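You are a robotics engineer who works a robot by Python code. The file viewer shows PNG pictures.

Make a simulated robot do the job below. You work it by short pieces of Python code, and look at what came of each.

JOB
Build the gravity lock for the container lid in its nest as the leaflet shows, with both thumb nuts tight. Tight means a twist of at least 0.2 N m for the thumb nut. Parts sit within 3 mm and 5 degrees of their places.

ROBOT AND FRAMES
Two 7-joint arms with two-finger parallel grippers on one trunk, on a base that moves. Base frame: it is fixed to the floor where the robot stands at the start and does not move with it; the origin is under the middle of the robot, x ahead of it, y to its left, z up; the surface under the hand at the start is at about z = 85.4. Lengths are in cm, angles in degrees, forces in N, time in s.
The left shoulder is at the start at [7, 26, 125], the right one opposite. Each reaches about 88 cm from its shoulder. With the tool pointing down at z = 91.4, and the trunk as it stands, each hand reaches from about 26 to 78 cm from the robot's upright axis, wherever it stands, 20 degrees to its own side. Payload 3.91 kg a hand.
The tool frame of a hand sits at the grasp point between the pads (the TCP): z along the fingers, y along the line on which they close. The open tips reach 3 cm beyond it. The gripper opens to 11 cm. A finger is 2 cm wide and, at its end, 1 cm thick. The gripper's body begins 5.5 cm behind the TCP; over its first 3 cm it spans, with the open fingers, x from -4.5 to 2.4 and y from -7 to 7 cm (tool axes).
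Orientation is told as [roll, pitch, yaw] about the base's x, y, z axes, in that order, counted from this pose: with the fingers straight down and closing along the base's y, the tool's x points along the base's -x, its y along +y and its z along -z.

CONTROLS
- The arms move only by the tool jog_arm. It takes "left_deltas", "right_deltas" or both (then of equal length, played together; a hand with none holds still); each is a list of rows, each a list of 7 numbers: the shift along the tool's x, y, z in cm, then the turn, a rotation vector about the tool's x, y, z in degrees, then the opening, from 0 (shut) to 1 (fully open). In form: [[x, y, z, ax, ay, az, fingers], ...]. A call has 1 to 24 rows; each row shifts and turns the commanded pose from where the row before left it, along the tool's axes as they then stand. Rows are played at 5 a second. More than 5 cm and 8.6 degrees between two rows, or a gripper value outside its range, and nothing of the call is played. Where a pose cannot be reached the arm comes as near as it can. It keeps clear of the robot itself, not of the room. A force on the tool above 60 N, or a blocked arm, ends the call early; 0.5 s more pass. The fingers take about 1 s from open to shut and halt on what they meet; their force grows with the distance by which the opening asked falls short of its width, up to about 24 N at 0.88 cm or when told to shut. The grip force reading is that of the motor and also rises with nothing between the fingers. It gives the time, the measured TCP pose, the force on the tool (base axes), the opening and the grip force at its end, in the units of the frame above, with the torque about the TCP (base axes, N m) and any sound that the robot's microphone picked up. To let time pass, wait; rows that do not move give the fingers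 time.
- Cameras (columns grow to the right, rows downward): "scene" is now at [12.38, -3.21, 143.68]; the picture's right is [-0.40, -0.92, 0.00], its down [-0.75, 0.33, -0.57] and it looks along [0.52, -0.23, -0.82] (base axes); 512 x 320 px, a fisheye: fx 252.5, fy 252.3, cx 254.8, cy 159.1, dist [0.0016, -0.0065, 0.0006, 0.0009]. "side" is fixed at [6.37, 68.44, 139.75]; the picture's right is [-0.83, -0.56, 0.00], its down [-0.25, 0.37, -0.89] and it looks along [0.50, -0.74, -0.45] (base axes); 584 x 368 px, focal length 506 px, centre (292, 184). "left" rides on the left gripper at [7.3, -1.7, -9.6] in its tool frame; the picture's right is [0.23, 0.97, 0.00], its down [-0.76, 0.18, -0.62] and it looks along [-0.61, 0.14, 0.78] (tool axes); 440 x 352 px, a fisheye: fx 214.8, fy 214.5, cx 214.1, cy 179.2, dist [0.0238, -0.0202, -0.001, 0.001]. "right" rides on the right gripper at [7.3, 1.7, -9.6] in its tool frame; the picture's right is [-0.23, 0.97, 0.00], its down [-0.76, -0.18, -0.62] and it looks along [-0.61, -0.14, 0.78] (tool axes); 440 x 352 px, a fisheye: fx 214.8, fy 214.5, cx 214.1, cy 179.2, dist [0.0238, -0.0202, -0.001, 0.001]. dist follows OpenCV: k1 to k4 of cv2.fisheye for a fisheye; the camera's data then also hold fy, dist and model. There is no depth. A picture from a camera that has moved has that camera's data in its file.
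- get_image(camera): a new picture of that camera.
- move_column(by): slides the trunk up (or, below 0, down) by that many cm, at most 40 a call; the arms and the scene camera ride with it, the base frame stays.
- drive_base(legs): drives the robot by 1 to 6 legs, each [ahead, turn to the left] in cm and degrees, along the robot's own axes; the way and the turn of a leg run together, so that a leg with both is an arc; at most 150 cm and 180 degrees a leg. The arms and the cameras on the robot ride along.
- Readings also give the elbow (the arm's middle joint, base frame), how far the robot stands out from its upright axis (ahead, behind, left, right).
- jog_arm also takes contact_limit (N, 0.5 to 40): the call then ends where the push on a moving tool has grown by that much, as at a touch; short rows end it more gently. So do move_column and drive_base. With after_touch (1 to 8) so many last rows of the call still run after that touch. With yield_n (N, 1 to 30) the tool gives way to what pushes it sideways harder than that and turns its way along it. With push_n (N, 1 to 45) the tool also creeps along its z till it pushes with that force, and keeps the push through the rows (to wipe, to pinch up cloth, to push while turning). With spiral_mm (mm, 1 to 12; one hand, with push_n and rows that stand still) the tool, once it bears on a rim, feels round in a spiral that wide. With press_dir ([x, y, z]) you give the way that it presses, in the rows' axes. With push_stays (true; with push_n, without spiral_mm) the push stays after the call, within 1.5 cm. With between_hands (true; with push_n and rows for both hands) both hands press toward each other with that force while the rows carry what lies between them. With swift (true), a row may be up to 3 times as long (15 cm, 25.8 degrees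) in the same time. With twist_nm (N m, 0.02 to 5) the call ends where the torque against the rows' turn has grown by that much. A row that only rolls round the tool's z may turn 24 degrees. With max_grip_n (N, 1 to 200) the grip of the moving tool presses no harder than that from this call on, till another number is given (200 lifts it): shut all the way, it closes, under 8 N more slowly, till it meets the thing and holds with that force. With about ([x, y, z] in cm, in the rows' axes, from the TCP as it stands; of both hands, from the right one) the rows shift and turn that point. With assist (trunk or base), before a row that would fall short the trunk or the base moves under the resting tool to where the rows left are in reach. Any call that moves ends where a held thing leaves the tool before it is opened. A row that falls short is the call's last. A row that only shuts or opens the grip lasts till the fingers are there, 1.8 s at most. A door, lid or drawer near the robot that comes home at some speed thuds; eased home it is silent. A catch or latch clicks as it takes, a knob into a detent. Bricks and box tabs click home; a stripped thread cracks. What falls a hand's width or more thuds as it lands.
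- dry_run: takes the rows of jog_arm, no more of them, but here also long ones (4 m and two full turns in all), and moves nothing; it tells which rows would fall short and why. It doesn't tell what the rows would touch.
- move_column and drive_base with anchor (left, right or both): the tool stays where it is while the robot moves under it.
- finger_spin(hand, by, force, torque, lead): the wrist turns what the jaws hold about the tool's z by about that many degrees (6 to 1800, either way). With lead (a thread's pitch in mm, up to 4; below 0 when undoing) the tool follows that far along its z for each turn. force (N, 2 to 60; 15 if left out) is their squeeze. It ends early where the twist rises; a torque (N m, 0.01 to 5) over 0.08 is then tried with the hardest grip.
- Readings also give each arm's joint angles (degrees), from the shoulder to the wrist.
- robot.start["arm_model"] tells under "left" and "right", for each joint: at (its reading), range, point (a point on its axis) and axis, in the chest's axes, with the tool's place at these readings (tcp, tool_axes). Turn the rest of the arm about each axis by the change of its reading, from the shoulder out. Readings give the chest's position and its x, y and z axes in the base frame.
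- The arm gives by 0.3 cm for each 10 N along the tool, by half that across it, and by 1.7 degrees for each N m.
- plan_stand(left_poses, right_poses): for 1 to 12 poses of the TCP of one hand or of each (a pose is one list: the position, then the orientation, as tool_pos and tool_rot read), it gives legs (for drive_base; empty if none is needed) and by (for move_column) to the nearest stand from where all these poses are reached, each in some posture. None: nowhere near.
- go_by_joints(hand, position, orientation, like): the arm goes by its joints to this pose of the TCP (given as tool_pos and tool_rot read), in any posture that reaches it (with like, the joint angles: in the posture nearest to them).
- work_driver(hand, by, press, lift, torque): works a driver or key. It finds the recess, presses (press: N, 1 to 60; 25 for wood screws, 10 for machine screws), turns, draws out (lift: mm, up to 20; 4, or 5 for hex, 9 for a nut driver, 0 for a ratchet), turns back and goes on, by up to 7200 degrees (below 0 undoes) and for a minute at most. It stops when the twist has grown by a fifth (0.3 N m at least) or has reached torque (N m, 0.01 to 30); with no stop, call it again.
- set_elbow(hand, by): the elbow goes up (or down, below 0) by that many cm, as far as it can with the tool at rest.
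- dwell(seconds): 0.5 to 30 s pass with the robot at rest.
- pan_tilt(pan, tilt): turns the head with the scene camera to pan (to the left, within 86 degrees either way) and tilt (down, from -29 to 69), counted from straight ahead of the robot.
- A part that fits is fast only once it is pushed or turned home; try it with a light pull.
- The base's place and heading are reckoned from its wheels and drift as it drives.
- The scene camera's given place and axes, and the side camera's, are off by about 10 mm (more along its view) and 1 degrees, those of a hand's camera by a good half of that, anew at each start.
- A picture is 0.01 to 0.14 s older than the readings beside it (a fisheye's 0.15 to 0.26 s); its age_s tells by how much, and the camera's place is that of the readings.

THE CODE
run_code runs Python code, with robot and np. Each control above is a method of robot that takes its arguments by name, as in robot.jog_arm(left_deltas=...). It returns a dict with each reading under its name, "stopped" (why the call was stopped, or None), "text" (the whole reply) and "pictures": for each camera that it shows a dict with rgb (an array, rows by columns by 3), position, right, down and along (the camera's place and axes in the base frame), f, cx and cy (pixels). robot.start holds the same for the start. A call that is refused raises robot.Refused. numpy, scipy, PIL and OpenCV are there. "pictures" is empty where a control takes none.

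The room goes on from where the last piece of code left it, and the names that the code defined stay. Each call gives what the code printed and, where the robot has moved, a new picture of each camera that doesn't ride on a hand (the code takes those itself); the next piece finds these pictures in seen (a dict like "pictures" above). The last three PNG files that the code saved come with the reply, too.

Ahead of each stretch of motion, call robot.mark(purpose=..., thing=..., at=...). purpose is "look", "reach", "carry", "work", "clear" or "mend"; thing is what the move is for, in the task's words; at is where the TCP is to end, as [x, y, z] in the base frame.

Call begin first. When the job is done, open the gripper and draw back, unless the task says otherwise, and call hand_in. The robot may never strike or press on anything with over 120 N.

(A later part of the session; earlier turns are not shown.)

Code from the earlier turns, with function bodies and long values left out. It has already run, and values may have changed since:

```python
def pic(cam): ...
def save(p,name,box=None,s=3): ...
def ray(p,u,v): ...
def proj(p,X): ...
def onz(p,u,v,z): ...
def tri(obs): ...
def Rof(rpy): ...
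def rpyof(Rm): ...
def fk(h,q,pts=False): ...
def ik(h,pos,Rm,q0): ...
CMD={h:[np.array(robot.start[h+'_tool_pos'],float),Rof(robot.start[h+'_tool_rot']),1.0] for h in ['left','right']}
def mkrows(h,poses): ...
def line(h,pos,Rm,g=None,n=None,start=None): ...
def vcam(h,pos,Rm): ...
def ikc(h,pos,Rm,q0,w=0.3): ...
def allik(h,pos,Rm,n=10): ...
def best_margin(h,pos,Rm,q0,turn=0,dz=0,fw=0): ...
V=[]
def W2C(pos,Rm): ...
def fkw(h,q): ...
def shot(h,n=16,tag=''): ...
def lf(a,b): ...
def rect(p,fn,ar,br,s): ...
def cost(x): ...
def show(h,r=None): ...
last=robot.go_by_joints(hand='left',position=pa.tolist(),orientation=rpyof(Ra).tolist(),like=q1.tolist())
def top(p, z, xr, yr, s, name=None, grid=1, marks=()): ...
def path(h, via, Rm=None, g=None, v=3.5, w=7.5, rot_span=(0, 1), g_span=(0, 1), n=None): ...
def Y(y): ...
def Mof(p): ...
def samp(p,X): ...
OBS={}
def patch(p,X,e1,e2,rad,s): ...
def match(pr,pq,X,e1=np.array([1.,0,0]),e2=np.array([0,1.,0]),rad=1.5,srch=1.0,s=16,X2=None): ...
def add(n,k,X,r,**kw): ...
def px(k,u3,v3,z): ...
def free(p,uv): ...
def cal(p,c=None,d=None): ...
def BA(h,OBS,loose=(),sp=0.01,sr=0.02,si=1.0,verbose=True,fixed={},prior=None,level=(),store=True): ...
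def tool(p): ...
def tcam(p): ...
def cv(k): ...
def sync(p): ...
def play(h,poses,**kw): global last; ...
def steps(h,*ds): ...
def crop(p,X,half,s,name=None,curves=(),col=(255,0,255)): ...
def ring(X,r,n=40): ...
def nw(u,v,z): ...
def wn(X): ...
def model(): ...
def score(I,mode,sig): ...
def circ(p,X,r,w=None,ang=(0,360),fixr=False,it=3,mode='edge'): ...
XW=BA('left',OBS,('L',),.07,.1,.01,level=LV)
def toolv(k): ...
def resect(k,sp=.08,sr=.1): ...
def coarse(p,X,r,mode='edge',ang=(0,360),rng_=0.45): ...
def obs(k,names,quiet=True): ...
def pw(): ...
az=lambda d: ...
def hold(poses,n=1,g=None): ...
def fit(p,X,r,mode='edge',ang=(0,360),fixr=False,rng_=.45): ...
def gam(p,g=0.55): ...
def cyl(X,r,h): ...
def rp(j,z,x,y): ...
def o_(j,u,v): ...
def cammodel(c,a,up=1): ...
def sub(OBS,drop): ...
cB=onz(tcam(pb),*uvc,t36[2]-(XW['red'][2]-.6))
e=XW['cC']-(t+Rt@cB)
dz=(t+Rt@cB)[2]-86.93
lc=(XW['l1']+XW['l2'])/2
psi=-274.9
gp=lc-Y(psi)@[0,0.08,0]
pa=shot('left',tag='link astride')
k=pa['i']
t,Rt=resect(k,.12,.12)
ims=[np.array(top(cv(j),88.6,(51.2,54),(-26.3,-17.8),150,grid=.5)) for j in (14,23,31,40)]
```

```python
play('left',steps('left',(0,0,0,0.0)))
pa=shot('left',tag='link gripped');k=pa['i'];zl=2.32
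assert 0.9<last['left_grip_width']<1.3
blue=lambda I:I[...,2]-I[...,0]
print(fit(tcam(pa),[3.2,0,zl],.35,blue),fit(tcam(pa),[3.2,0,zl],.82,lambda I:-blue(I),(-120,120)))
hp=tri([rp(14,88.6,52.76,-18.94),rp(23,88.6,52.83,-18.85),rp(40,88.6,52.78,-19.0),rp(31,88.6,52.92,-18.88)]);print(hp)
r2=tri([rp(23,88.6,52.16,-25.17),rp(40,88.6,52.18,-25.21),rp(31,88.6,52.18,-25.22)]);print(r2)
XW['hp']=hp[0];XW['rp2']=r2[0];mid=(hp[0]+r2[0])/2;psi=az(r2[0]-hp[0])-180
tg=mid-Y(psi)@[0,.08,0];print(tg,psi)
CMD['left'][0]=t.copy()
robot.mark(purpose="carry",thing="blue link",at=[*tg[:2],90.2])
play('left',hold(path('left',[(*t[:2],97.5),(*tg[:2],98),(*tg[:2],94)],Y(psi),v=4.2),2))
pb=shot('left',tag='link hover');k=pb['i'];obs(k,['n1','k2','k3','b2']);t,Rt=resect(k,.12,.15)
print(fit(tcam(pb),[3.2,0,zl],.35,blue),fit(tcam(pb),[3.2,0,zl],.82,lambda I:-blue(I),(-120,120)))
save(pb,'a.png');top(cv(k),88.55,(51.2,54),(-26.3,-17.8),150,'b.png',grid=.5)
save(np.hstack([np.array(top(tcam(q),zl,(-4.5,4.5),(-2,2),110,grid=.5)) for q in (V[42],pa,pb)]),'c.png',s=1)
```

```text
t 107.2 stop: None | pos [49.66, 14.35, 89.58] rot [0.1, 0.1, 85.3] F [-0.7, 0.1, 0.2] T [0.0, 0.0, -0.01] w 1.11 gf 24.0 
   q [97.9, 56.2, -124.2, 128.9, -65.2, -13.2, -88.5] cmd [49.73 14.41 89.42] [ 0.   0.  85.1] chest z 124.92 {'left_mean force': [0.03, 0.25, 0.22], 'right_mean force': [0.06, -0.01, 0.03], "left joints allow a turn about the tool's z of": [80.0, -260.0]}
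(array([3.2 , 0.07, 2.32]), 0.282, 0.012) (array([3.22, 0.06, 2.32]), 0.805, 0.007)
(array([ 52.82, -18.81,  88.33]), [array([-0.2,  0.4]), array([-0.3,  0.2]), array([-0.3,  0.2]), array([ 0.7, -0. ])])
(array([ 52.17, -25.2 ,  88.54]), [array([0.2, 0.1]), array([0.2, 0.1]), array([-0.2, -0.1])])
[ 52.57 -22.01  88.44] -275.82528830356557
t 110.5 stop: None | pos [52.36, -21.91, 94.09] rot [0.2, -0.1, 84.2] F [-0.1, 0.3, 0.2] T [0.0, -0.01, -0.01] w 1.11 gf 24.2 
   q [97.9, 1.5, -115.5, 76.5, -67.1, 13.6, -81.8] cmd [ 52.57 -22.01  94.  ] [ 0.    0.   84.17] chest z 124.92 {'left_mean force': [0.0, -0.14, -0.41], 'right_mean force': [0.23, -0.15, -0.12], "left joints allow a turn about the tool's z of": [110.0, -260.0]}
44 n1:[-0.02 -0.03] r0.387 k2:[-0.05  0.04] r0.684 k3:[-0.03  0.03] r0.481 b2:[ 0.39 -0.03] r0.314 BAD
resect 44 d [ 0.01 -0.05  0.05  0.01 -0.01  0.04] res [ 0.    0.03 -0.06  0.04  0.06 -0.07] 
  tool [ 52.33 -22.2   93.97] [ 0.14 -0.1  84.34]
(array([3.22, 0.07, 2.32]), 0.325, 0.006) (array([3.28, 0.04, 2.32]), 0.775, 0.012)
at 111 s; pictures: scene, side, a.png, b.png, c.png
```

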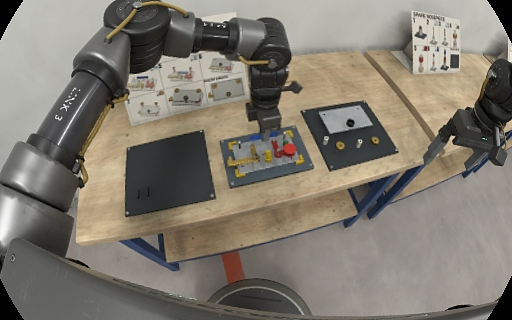

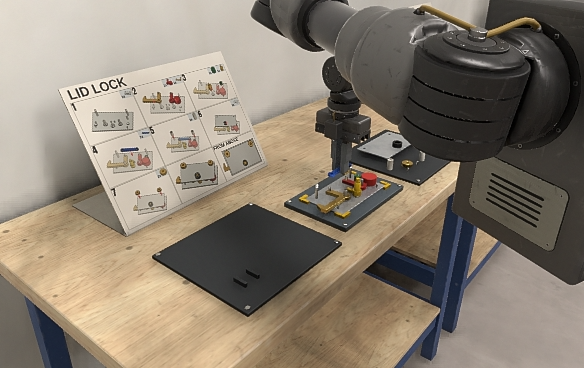

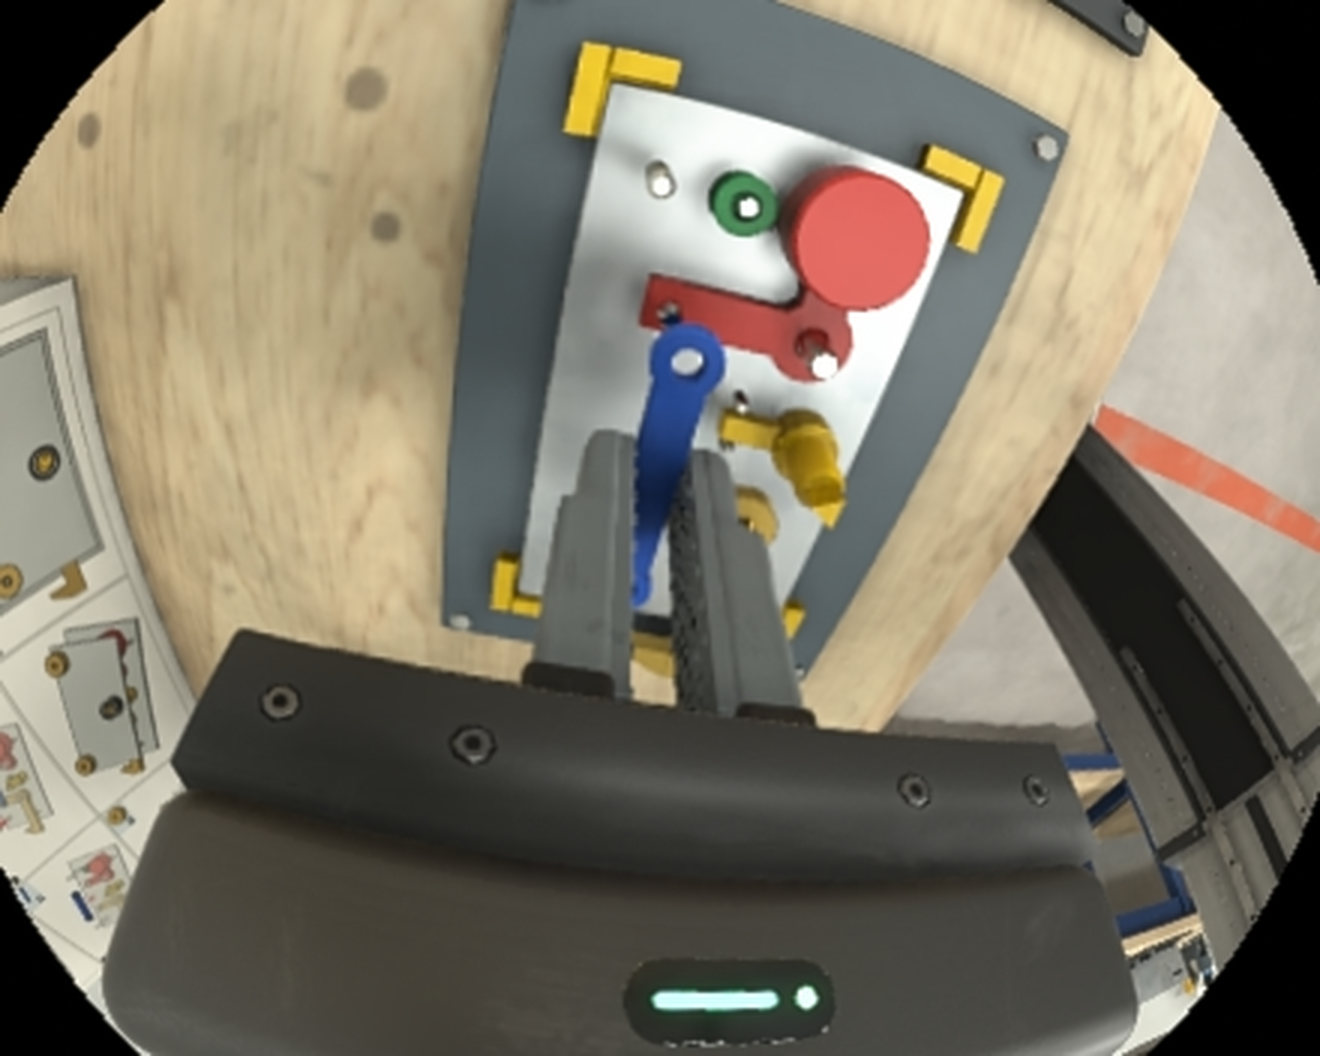

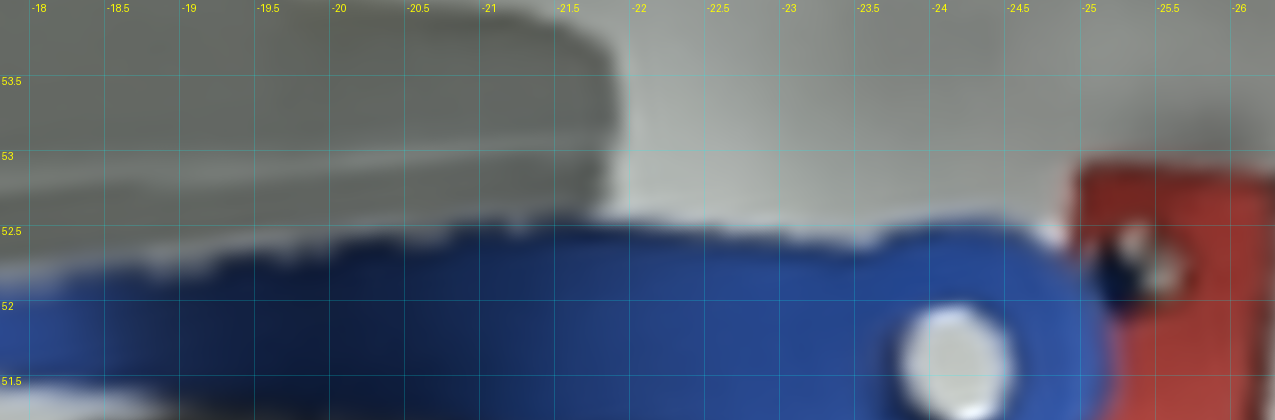

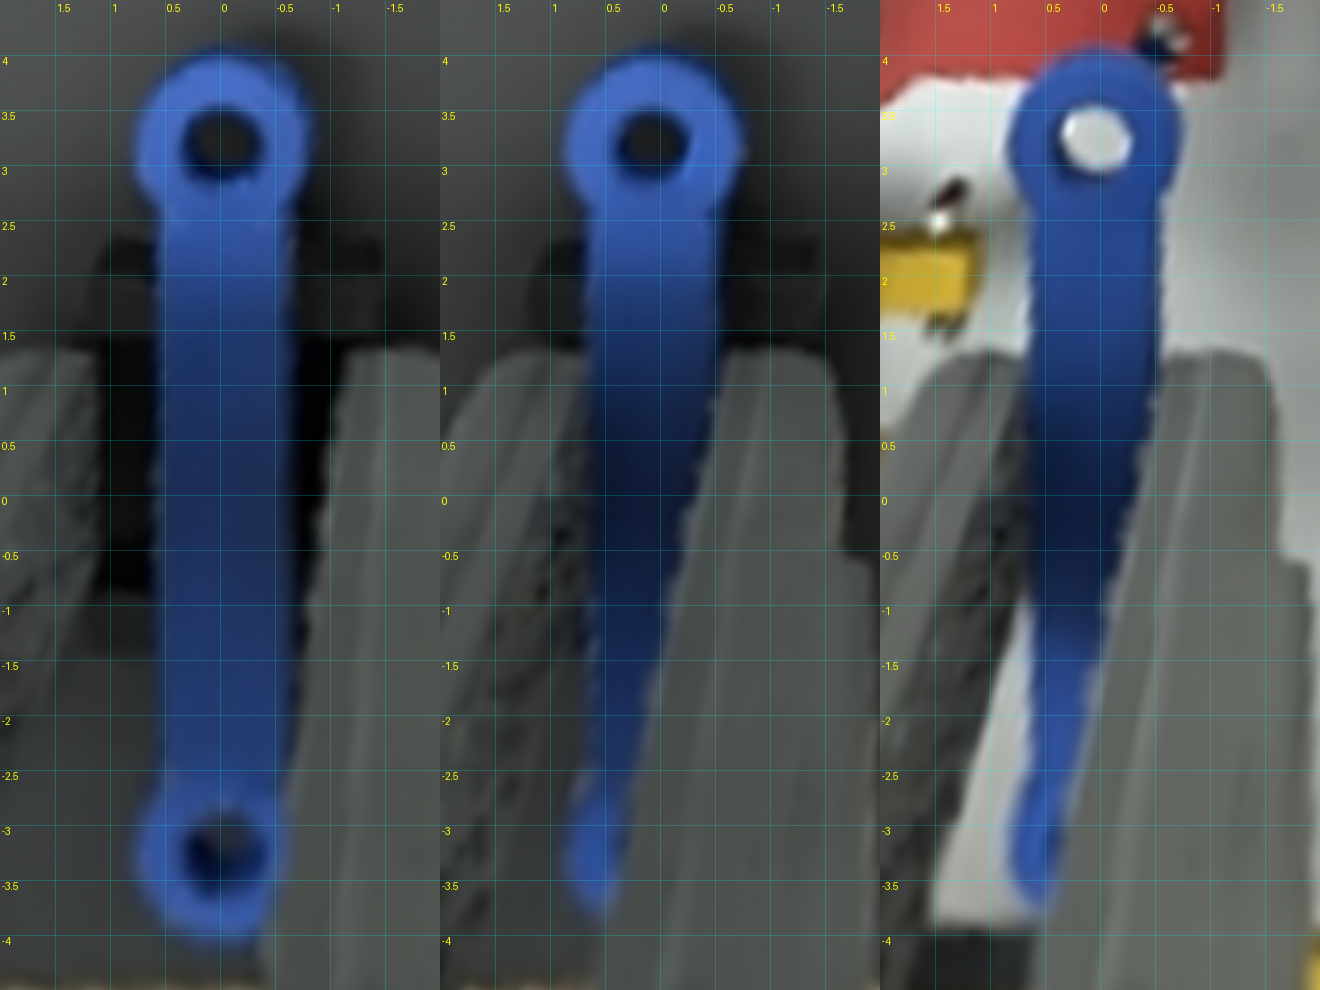

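```python
XW['hp']=np.array([52.79,-18.84,88.55]);LA,LB=np.array([3.2,.07,2.7]),np.array([-3.2,.07,2.7])
XW['w2']=np.array([47.875,-28.035,88.5])
def linkerr(k):
    obs(k,['n1','n3','k2','k3']);t,Rt=resect(k,.12,.15)
    ea,eb=XW['rp2']-(t+Rt@LA),XW['hp']-(t+Rt@LB);dy=az(XW['rp2']-XW['hp'])-az(Rt[:,0]);print('ea',ea,'eb',eb,'dyaw',dy);return (ea+eb)/2,dy
e,dy=linkerr(k)
play('left',steps('left',(e[0]*.6,e[1]*.6,-.8),(e[0]*.4,e[1]*.4,-1.0),(0,0,e[2]+.22+1.8),(0,0,0),(0,0,0)))
pa=shot('left',tag='link low');k=pa['i'];e,dy=linkerr(k)
crop(gam(cv(k),.8),XW['rp2'],25,16,'b.png',[ring(XW['rp2'],.3)])
```

```text
44 n1:[-0.02 -0.03] r0.387 n3:[-0.01  0.01] r0.355 k2:[-0.05  0.04] r0.684 k3:[-0.03  0.03] r0.481
resect 44 d [-0.02 -0.02  0.04 -0.01 -0.1  -0.04] res [ 0.13  0.07 -0.13 -0.04  0.04 -0.14 -0.07  0.11] 
  tool [ 52.32 -22.18  93.95] [ 0.05 -0.1  84.26]
ea [ 0.24  0.15 -2.7 ] eb [ 0.22  0.14 -2.7 ] dyaw 0.1391396962324194
t 111.6 stop: None | pos [52.41, -21.84, 91.55] rot [0.2, -0.1, 84.2] F [-0.4, 0.5, -0.2] T [-0.02, 0.0, 0.04] w 1.11 gf 23.9 
   q [95.4, 1.2, -116.7, 75.0, -65.5, 12.1, -82.7] cmd [ 52.8  -21.87  91.52] [ 0.    0.   84.17] chest z 124.92 {'left_mean force': [0.0, -0.19, -0.46], 'right_mean force': [-0.08, -0.52, -0.27], "left joints allow a turn about the tool's z of": [100.0, -260.0]}
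45 n1:[-0.07  0.19] r0.418 n3:[-0.1  0.1] r0.365 k2:[-0.13  0.12] r0.675 k3:[-0.12  0.12] r0.463
resect 45 d [ 0.08 -0.05  0.02 -0.24 -0.09 -0.01] res [ 0.16 -0.04 -0.03 -0.02 -0.11 -0.06 -0.02  0.08] 
  tool [ 52.51 -22.03  91.52] [ 0.03  0.18 84.18]
ea [ 0.05  0.01 -0.29] eb [ 0.03  0.   -0.26] dyaw 0.21307612144477162
crop origin 202 92 scale 16
at 112 s; pictures: scene, side, b.png
```

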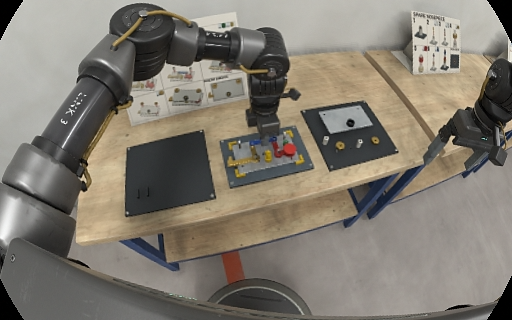

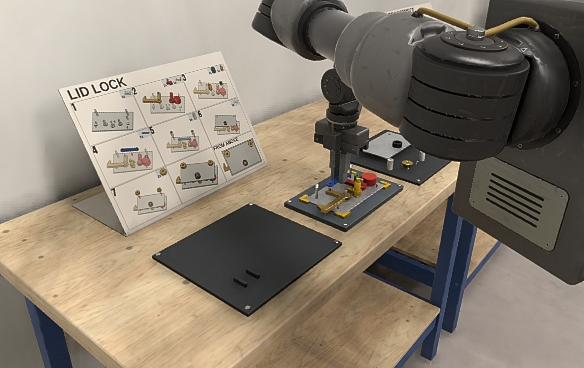

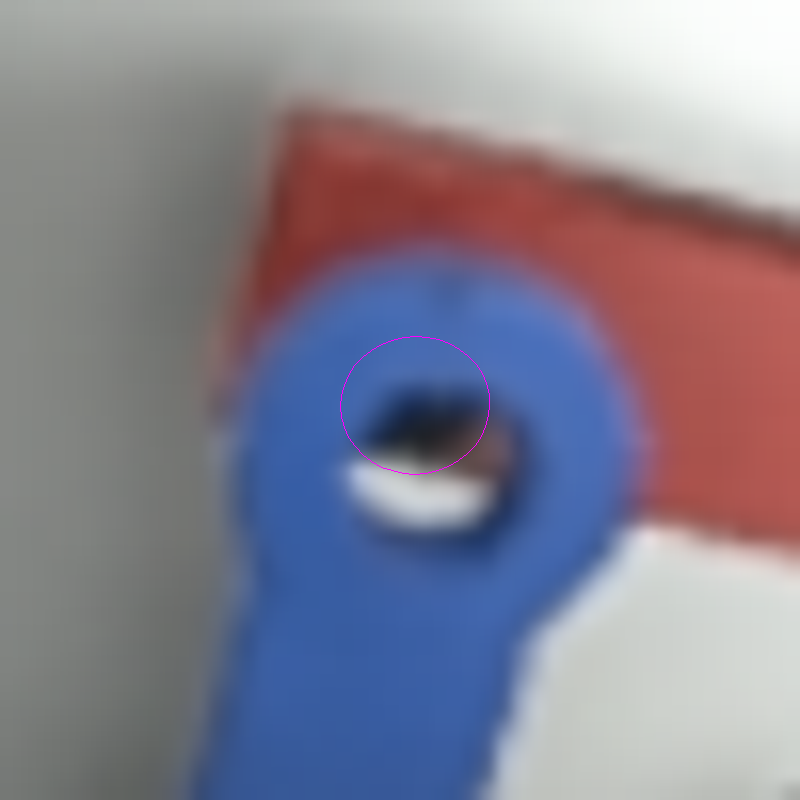

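```python
t,Rt=toolv(k);CMD['left'][0]=t.copy();dz=t[2]-2.7-87.5
play('left',steps('left',(e[0],e[1],-.15),(0,0,-.12),(0,0,-.12),(0,0,-.12),*[(0,0,-(dz-.71)/3)]*3,*[(0,0,-.09)]*4),contact_limit=5)
pa=shot('left',tag='link seated');k=pa['i'];e,dy=linkerr(k);save(gam(pa,.8),'a.png')
```

```text
t 114.1 stop: None | pos [52.49, -21.86, 90.36] rot [-0.1, 0.1, 84.1] F [-1.7, -0.9, 1.8] T [0.01, 0.03, 0.1] w 1.11 gf 24.3 
   q [94.2, 1.0, -117.3, 74.2, -64.6, 11.1, -83.3] cmd [ 52.55 -22.02  90.04] [ 0.    0.   84.17] chest z 124.92 {"left joints allow a turn about the tool's z of": [100.0, -260.0]}
46 n1:[-0.37 -0.48] r0.352 n3:[-0.17 -0.04] r0.376 k2:[-0.02  0.05] r0.676 k3:[-0.02  0.06] r0.464
resect 46 d [ 0.07 -0.41 -0.09  1.48  0.02 -0.35] res [-0.53  0.17 -0.06  0.07  0.88 -0.1  -0.01 -0.08] 
  tool [ 52.63 -22.13  90.57] [ 0.03 -1.41 83.67]
ea [-0.05  0.03  0.75] eb [-0.13  0.03  0.6 ] dyaw 0.7288392524315697
at 114 s; pictures: scene, side, a.png
```

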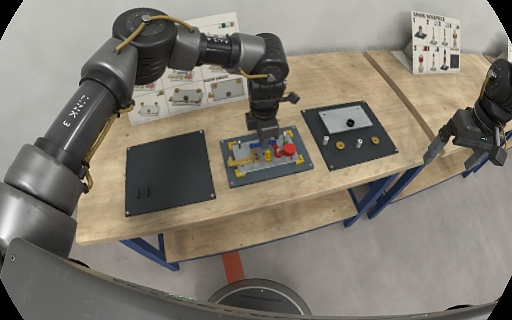

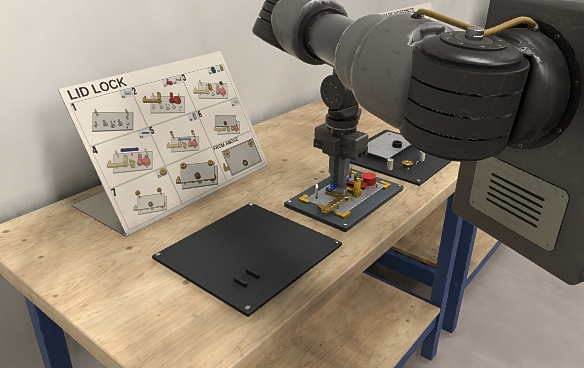

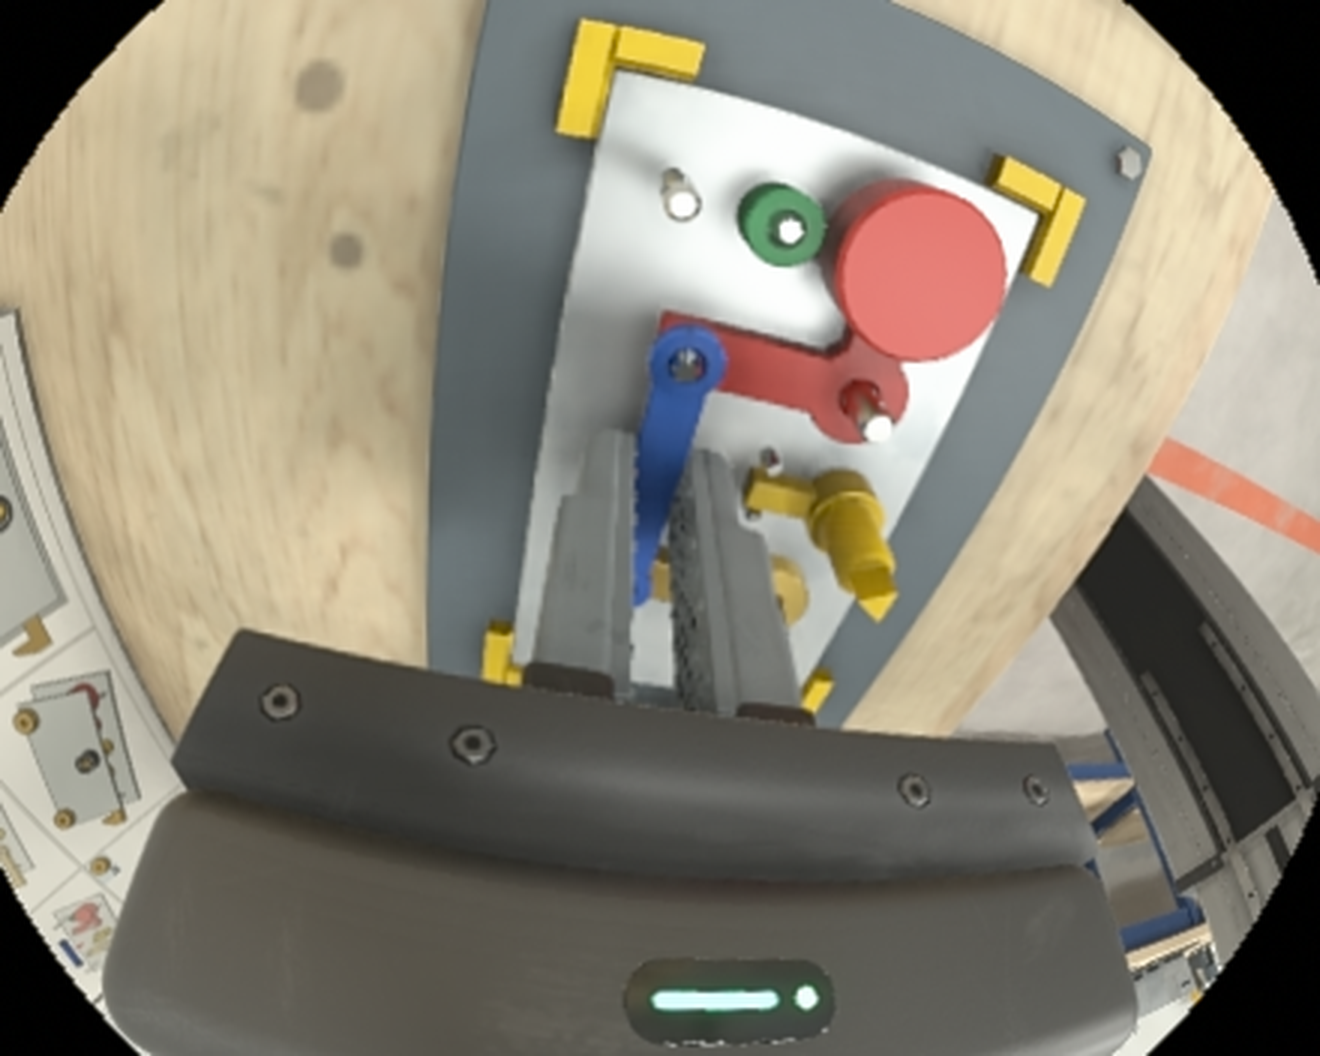

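```python
OBS['n1'].pop(46,None);obs(46,[('w2',(120,330))]);t,Rt=resect(46,.12,.15)
save(np.hstack([np.array(top(gam(tcam(V[j]),.8),zl,(-4.5,4.5),(-2,2),110,grid=.5)) for j in (45,46)]),'c.png',s=1)
Ds=shot('side');crop(Ds,[51,-22,88],(36,26),18,'a.png')
Ss=shot('scene');crop(Ss,[51,-22,88],(36,26),18,'b.png')
```

```text
46 w2:[-0.13  0.07] r1.8
resect 46 d [ 0.04 -0.05 -0.12  0.08 -0.1  -0.12] res [-0.09 -0.09  0.08  0.16 -0.02  0.34 -0.   -0.34] 
  tool [ 52.58 -22.01  90.34] [-0.24 -0.04 83.91]
crop origin 317 164 scale 18
crop origin 228 123 scale 18
at 114 s; pictures: c.png, a.png, b.png
```

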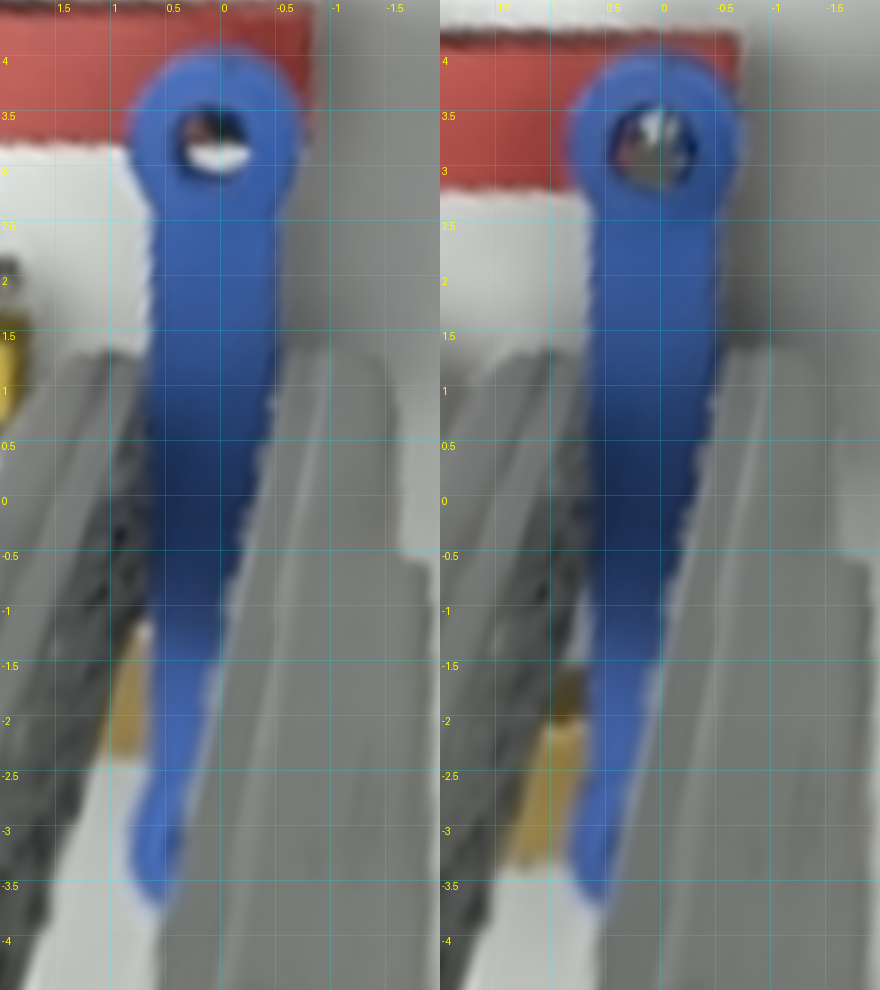

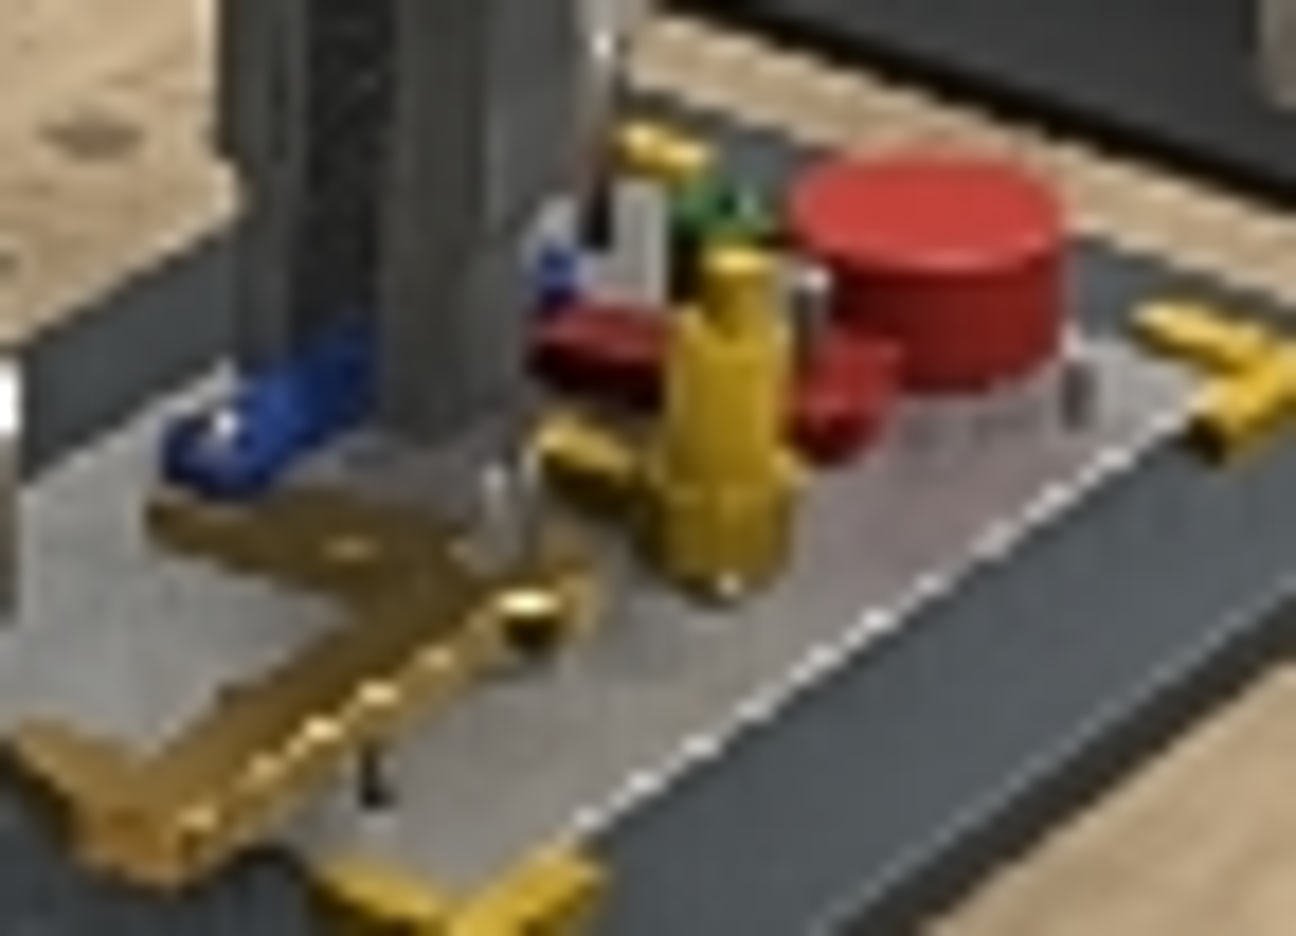

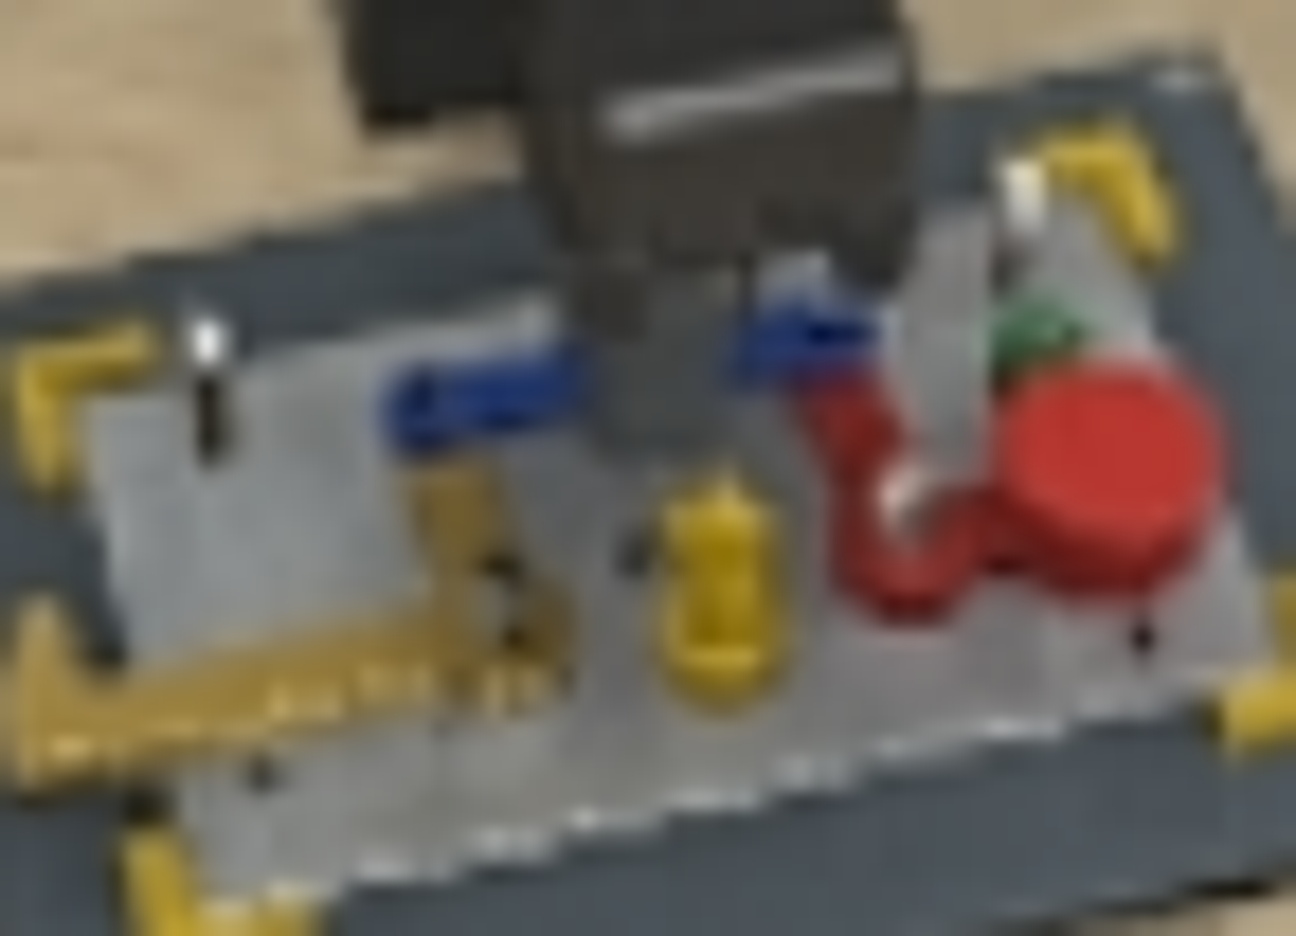

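```python
play('left',steps('left',(-.03,0,-.08),(0,0,-.05),(0,0,0),(0,0,0)),contact_limit=6)
pa=shot('left',tag='link seated2');k=pa['i'];obs(k,['n3','k2','k3',('w2',(120,330))]);t,Rt=resect(k,.12,.15)
```

```text
t 115.1 stop: None | pos [52.48, -21.86, 90.33] rot [-0.1, 0.1, 84.0] F [0.2, 0.9, 5.1] T [-0.03, 0.04, 0.1] w 1.11 gf 23.5 
   q [94.1, 1.0, -117.3, 74.2, -64.5, 11.1, -83.4] cmd [ 52.52 -22.02  89.91] [ 0.    0.   84.17] chest z 124.86 {'left_mean force': [-0.47, 0.37, 5.19], 'right_mean force': [-0.44, -0.15, -0.03], "left joints allow a turn about the tool's z of": [100.0, -260.0]}
47 n3:[-0.21 -0.03] r0.383 k2:[-0.03  0.04] r0.681 k3:[-0.03  0.07] r0.463 w2:[-0.16  0.08] r1.8
resect 47 d [ 0.06 -0.06 -0.14  0.08 -0.1  -0.06] res [-0.1   0.04  0.05  0.02 -0.03  0.32  0.03 -0.32] 
  tool [ 52.59 -22.02  90.29] [-0.26  0.06 83.94]
at 115 s; pictures: scene, side
```

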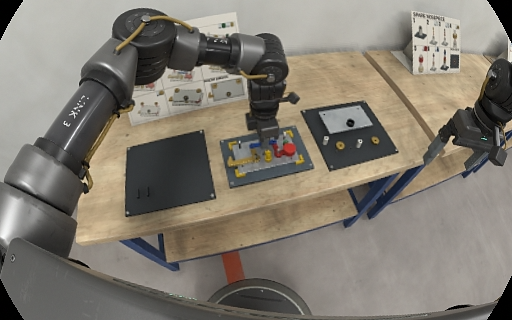

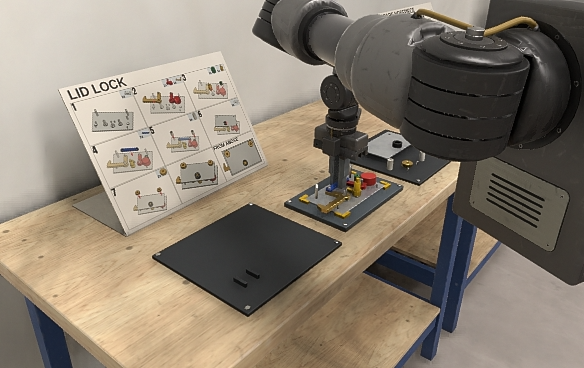

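```python
CMD['left'][0]=t-[0,0,.25]
robot.mark(purpose="clear",thing="blue link",at=[55,-4,105])
play('left',steps('left',(0,0,.22,.12),(0,0,0,.17),(0,0,0.1,.19),(0,0,1,.22),(0,0,2.2,.3),(0,0,2.0,.4),(0,0,.6,.45),(0,0,.1,.45)))
pa=shot('left',tag='link released');k=pa['i'];obs(k,['n1','n2','n3','k2','k3','r4']);t,Rt=resect(k,.3,.15)
top(cv(k),87.97,(44,57),(-31,-13),72,'a.png',1)
play('left',path('left',[(53,-19,103),(55,-4,105)],None,1.0,v=4.2))
pa=shot('left',tag='left parked');k=pa['i'];save(pa,'b.png')
```

```text
t 117.2 stop: None | pos [52.61, -21.68, 96.38] rot [-0.2, 0.2, 84.1] F [0.3, 0.6, 0.0] T [0.02, -0.02, -0.03] w 4.94 gf 0.0 
   q [100.1, 2.5, -114.1, 78.1, -68.6, 14.4, -81.7] cmd [ 52.59 -22.02  96.26] [ 0.    0.   84.17] chest z 124.81 {"left joints allow a turn about the tool's z of": [110.0, -260.0]}
48 n1:[-0.29 -0.31] r0.328 n2:[-0.39  0.13] r0.514 BAD n3:[-0.02  0.11] r0.358 k2:[-0.02  0.12] r0.679 k3:[-0.01  0.12] r0.477 r4:[-0.02  0.16] r0.387
resect 48 d [ 0.08 -0.54  0.06  1.14  0.17 -0.1 ] res [-1.07  0.31  0.11  0.12  0.57 -0.14 -0.36  0.07  0.22 -0.42] 
  tool [ 52.65 -22.17  96.45] [ 0.05 -0.9  83.91]
t 119.1 stop: None | pos [55.16, -3.87, 105.07] rot [0.0, 0.0, 84.0] F [0.0, 0.1, -0.4] T [0.01, -0.06, 0.01] w 11.0 gf 0.0 
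   q [114.0, 30.0, -114.4, 109.3, -71.9, 15.6, -80.7] cmd [ 55.  -4. 105.] [ 0.    0.   84.17] chest z 124.86 {"left joints allow a turn about the tool's z of": [90.0, -250.0]}
at 119 s; pictures: scene, side, a.png, b.png
```

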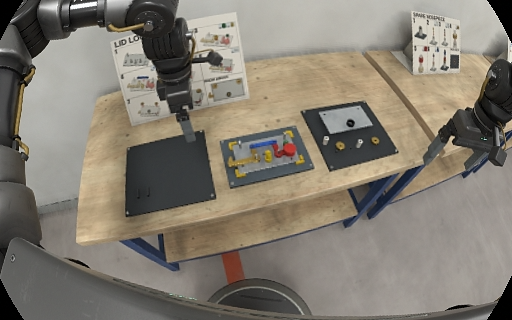

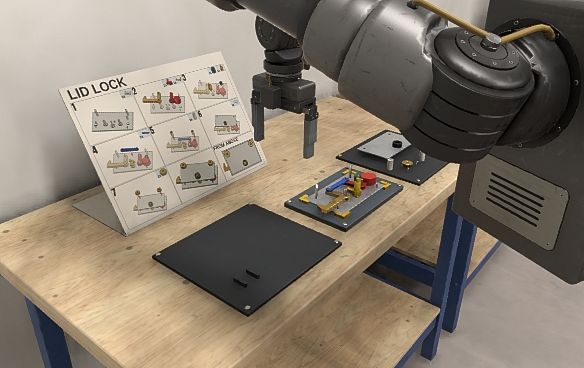

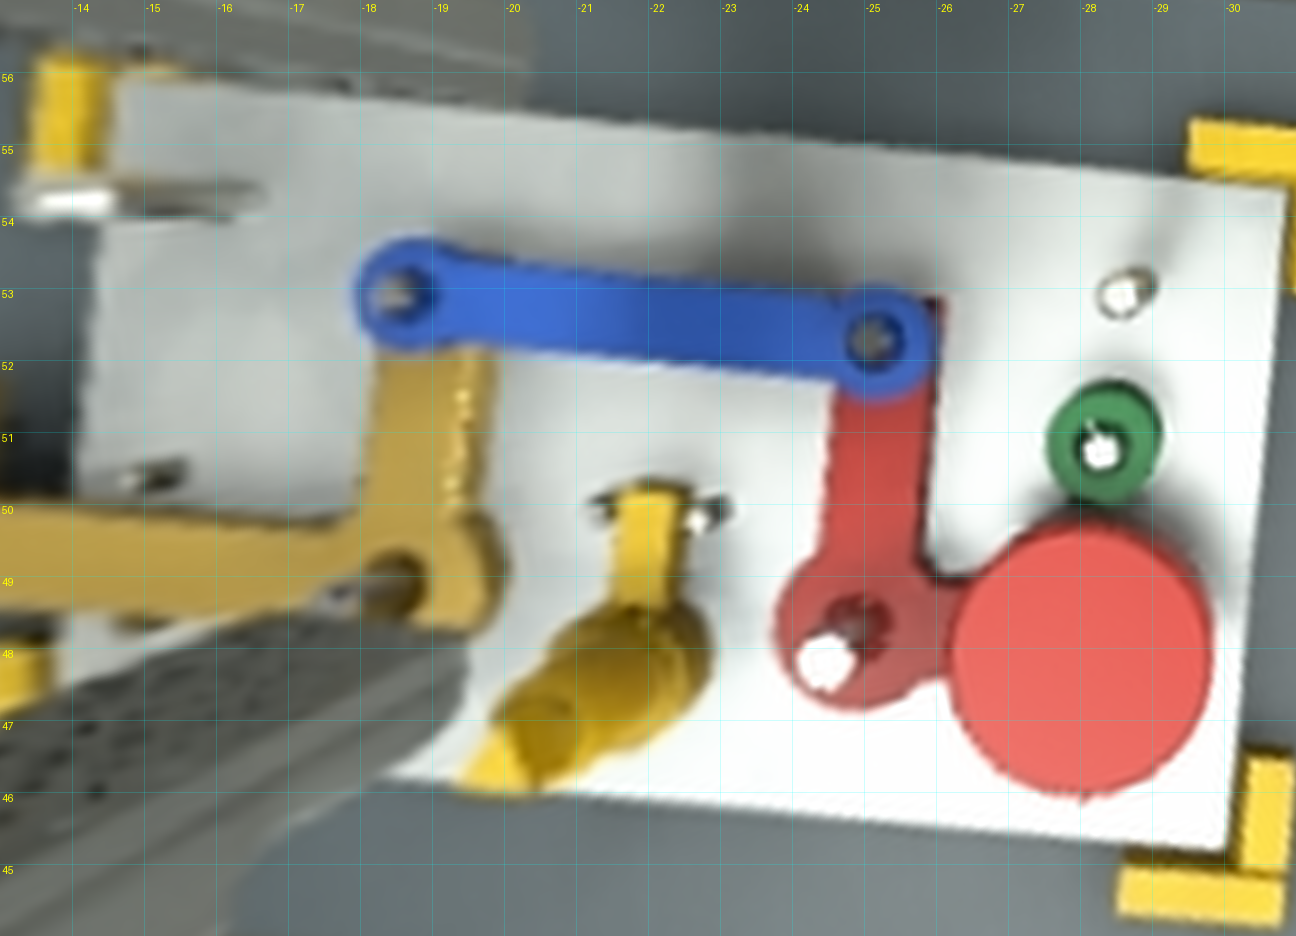

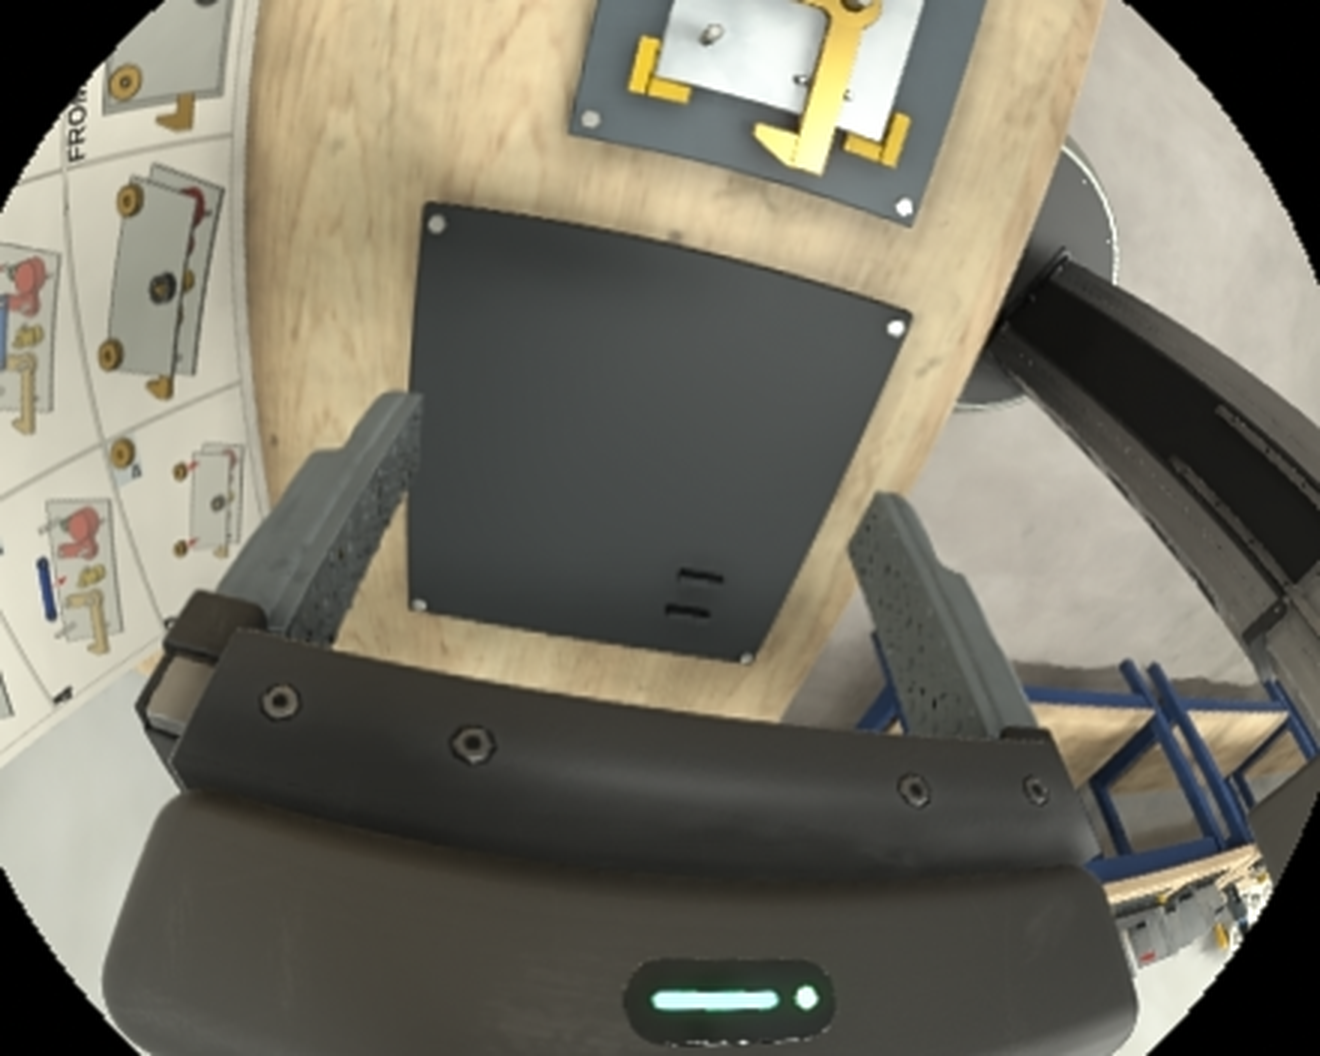

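```python
OBS['n1'].pop(48,None);obs(49,['n1','n4','b1','b2','b3','b4'])
for j in (44,48): obs(j,[('w2',(120,330))])
for j in (12,14,44,46,48,49): resect(j,.3 if j in(14,48,49) else .12,.15)
ims=[np.array(top(cv(j),89.9,(53.2,55.2),(-16.7,-14.7),110,grid=.5)) for j in (10,12,14,27,31,49)]
ims2=[np.array(top(cv(j),89.9,(52,54),(-29.6,-27.6),110,grid=.5)) for j in (23,27,37,40,44,48)]
save(np.vstack([np.hstack(ims),np.hstack(ims2)]),'a.png',s=1)
top(cv(31),86.7,(38,64),(-64,-36),45,'b.png',2)
crop(cv(30),[46,-46,87],(50,42),12,'c.png')
```

```text
49 n1:[-0.01 -0.05] r0.358 n4:[-0.07 -0.03] r0.387 b1:[-0.07 -0.06] r0.446 b2:[ 0.01 -0.04] r0.388 b3:[-0.05 -0.09] r0.408 b4:[-0.11 -0.16] r0.409
44 w2:[-0.04  0.01] r1.8
48 w2:[0.11 0.14] r1.8
resect 12 d [-0.01 -0.07 -0.04  0.03 -0.   -0.07] res [ 0.05  0.08  0.03 -0.12 -0.02 -0.01 -0.05  0.03] 
  tool [ 49.01 -16.12  89.76] [-0.13 -0.06 84.36]
resect 14 d [-0.03  0.08 -0.52  0.    0.09  0.01] res [-0.01 -0.1  -0.01  0.11  0.04  0.01  0.09  0.01 -0.1  -0.03] 
  tool [ 49.03 -16.07  94.13] [-0.06  0.09 84.34]
resect 44 d [ 0.04 -0.02  0.02  0.01  0.03 -0.03] res [ 0.23  0.17 -0.1  -0.12  0.08 -0.15  0.04  0.11 -0.23  0.  ] 
  tool [ 52.36 -22.17  93.94] [ 0.19 -0.1  84.26]
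resect 46 d [ 0.04 -0.05 -0.12  0.08 -0.1  -0.12] res [-0.09 -0.09  0.08  0.16 -0.02  0.34 -0.   -0.34] 
  tool [ 52.58 -22.01  90.34] [-0.24 -0.04 83.91]
resect 48 d [-0.19 -0.14  0.05  0.01 -0.44  0.09] res [-0.05  0.05 -0.03 -0.19 -0.39  0.19 -0.01 -0.26  0.53  0.11] 
  tool [ 52.46 -21.96  96.26] [-0.67  0.16 84.09]
resect 49 d [ 0.04 -0.04 -0.09  0.2   0.04 -0.1 ] res [ 0.05  0.03  0.15  0.09 -0.    0.1  -0.25  0.1   0.02 -0.05 -0.02 -0.33] 
  tool [ 55.1   -4.06 105.02] [-0.11 -0.2  83.89]
crop origin 316 180 scale 12
at 119 s; pictures: a.png, b.png, c.png
```

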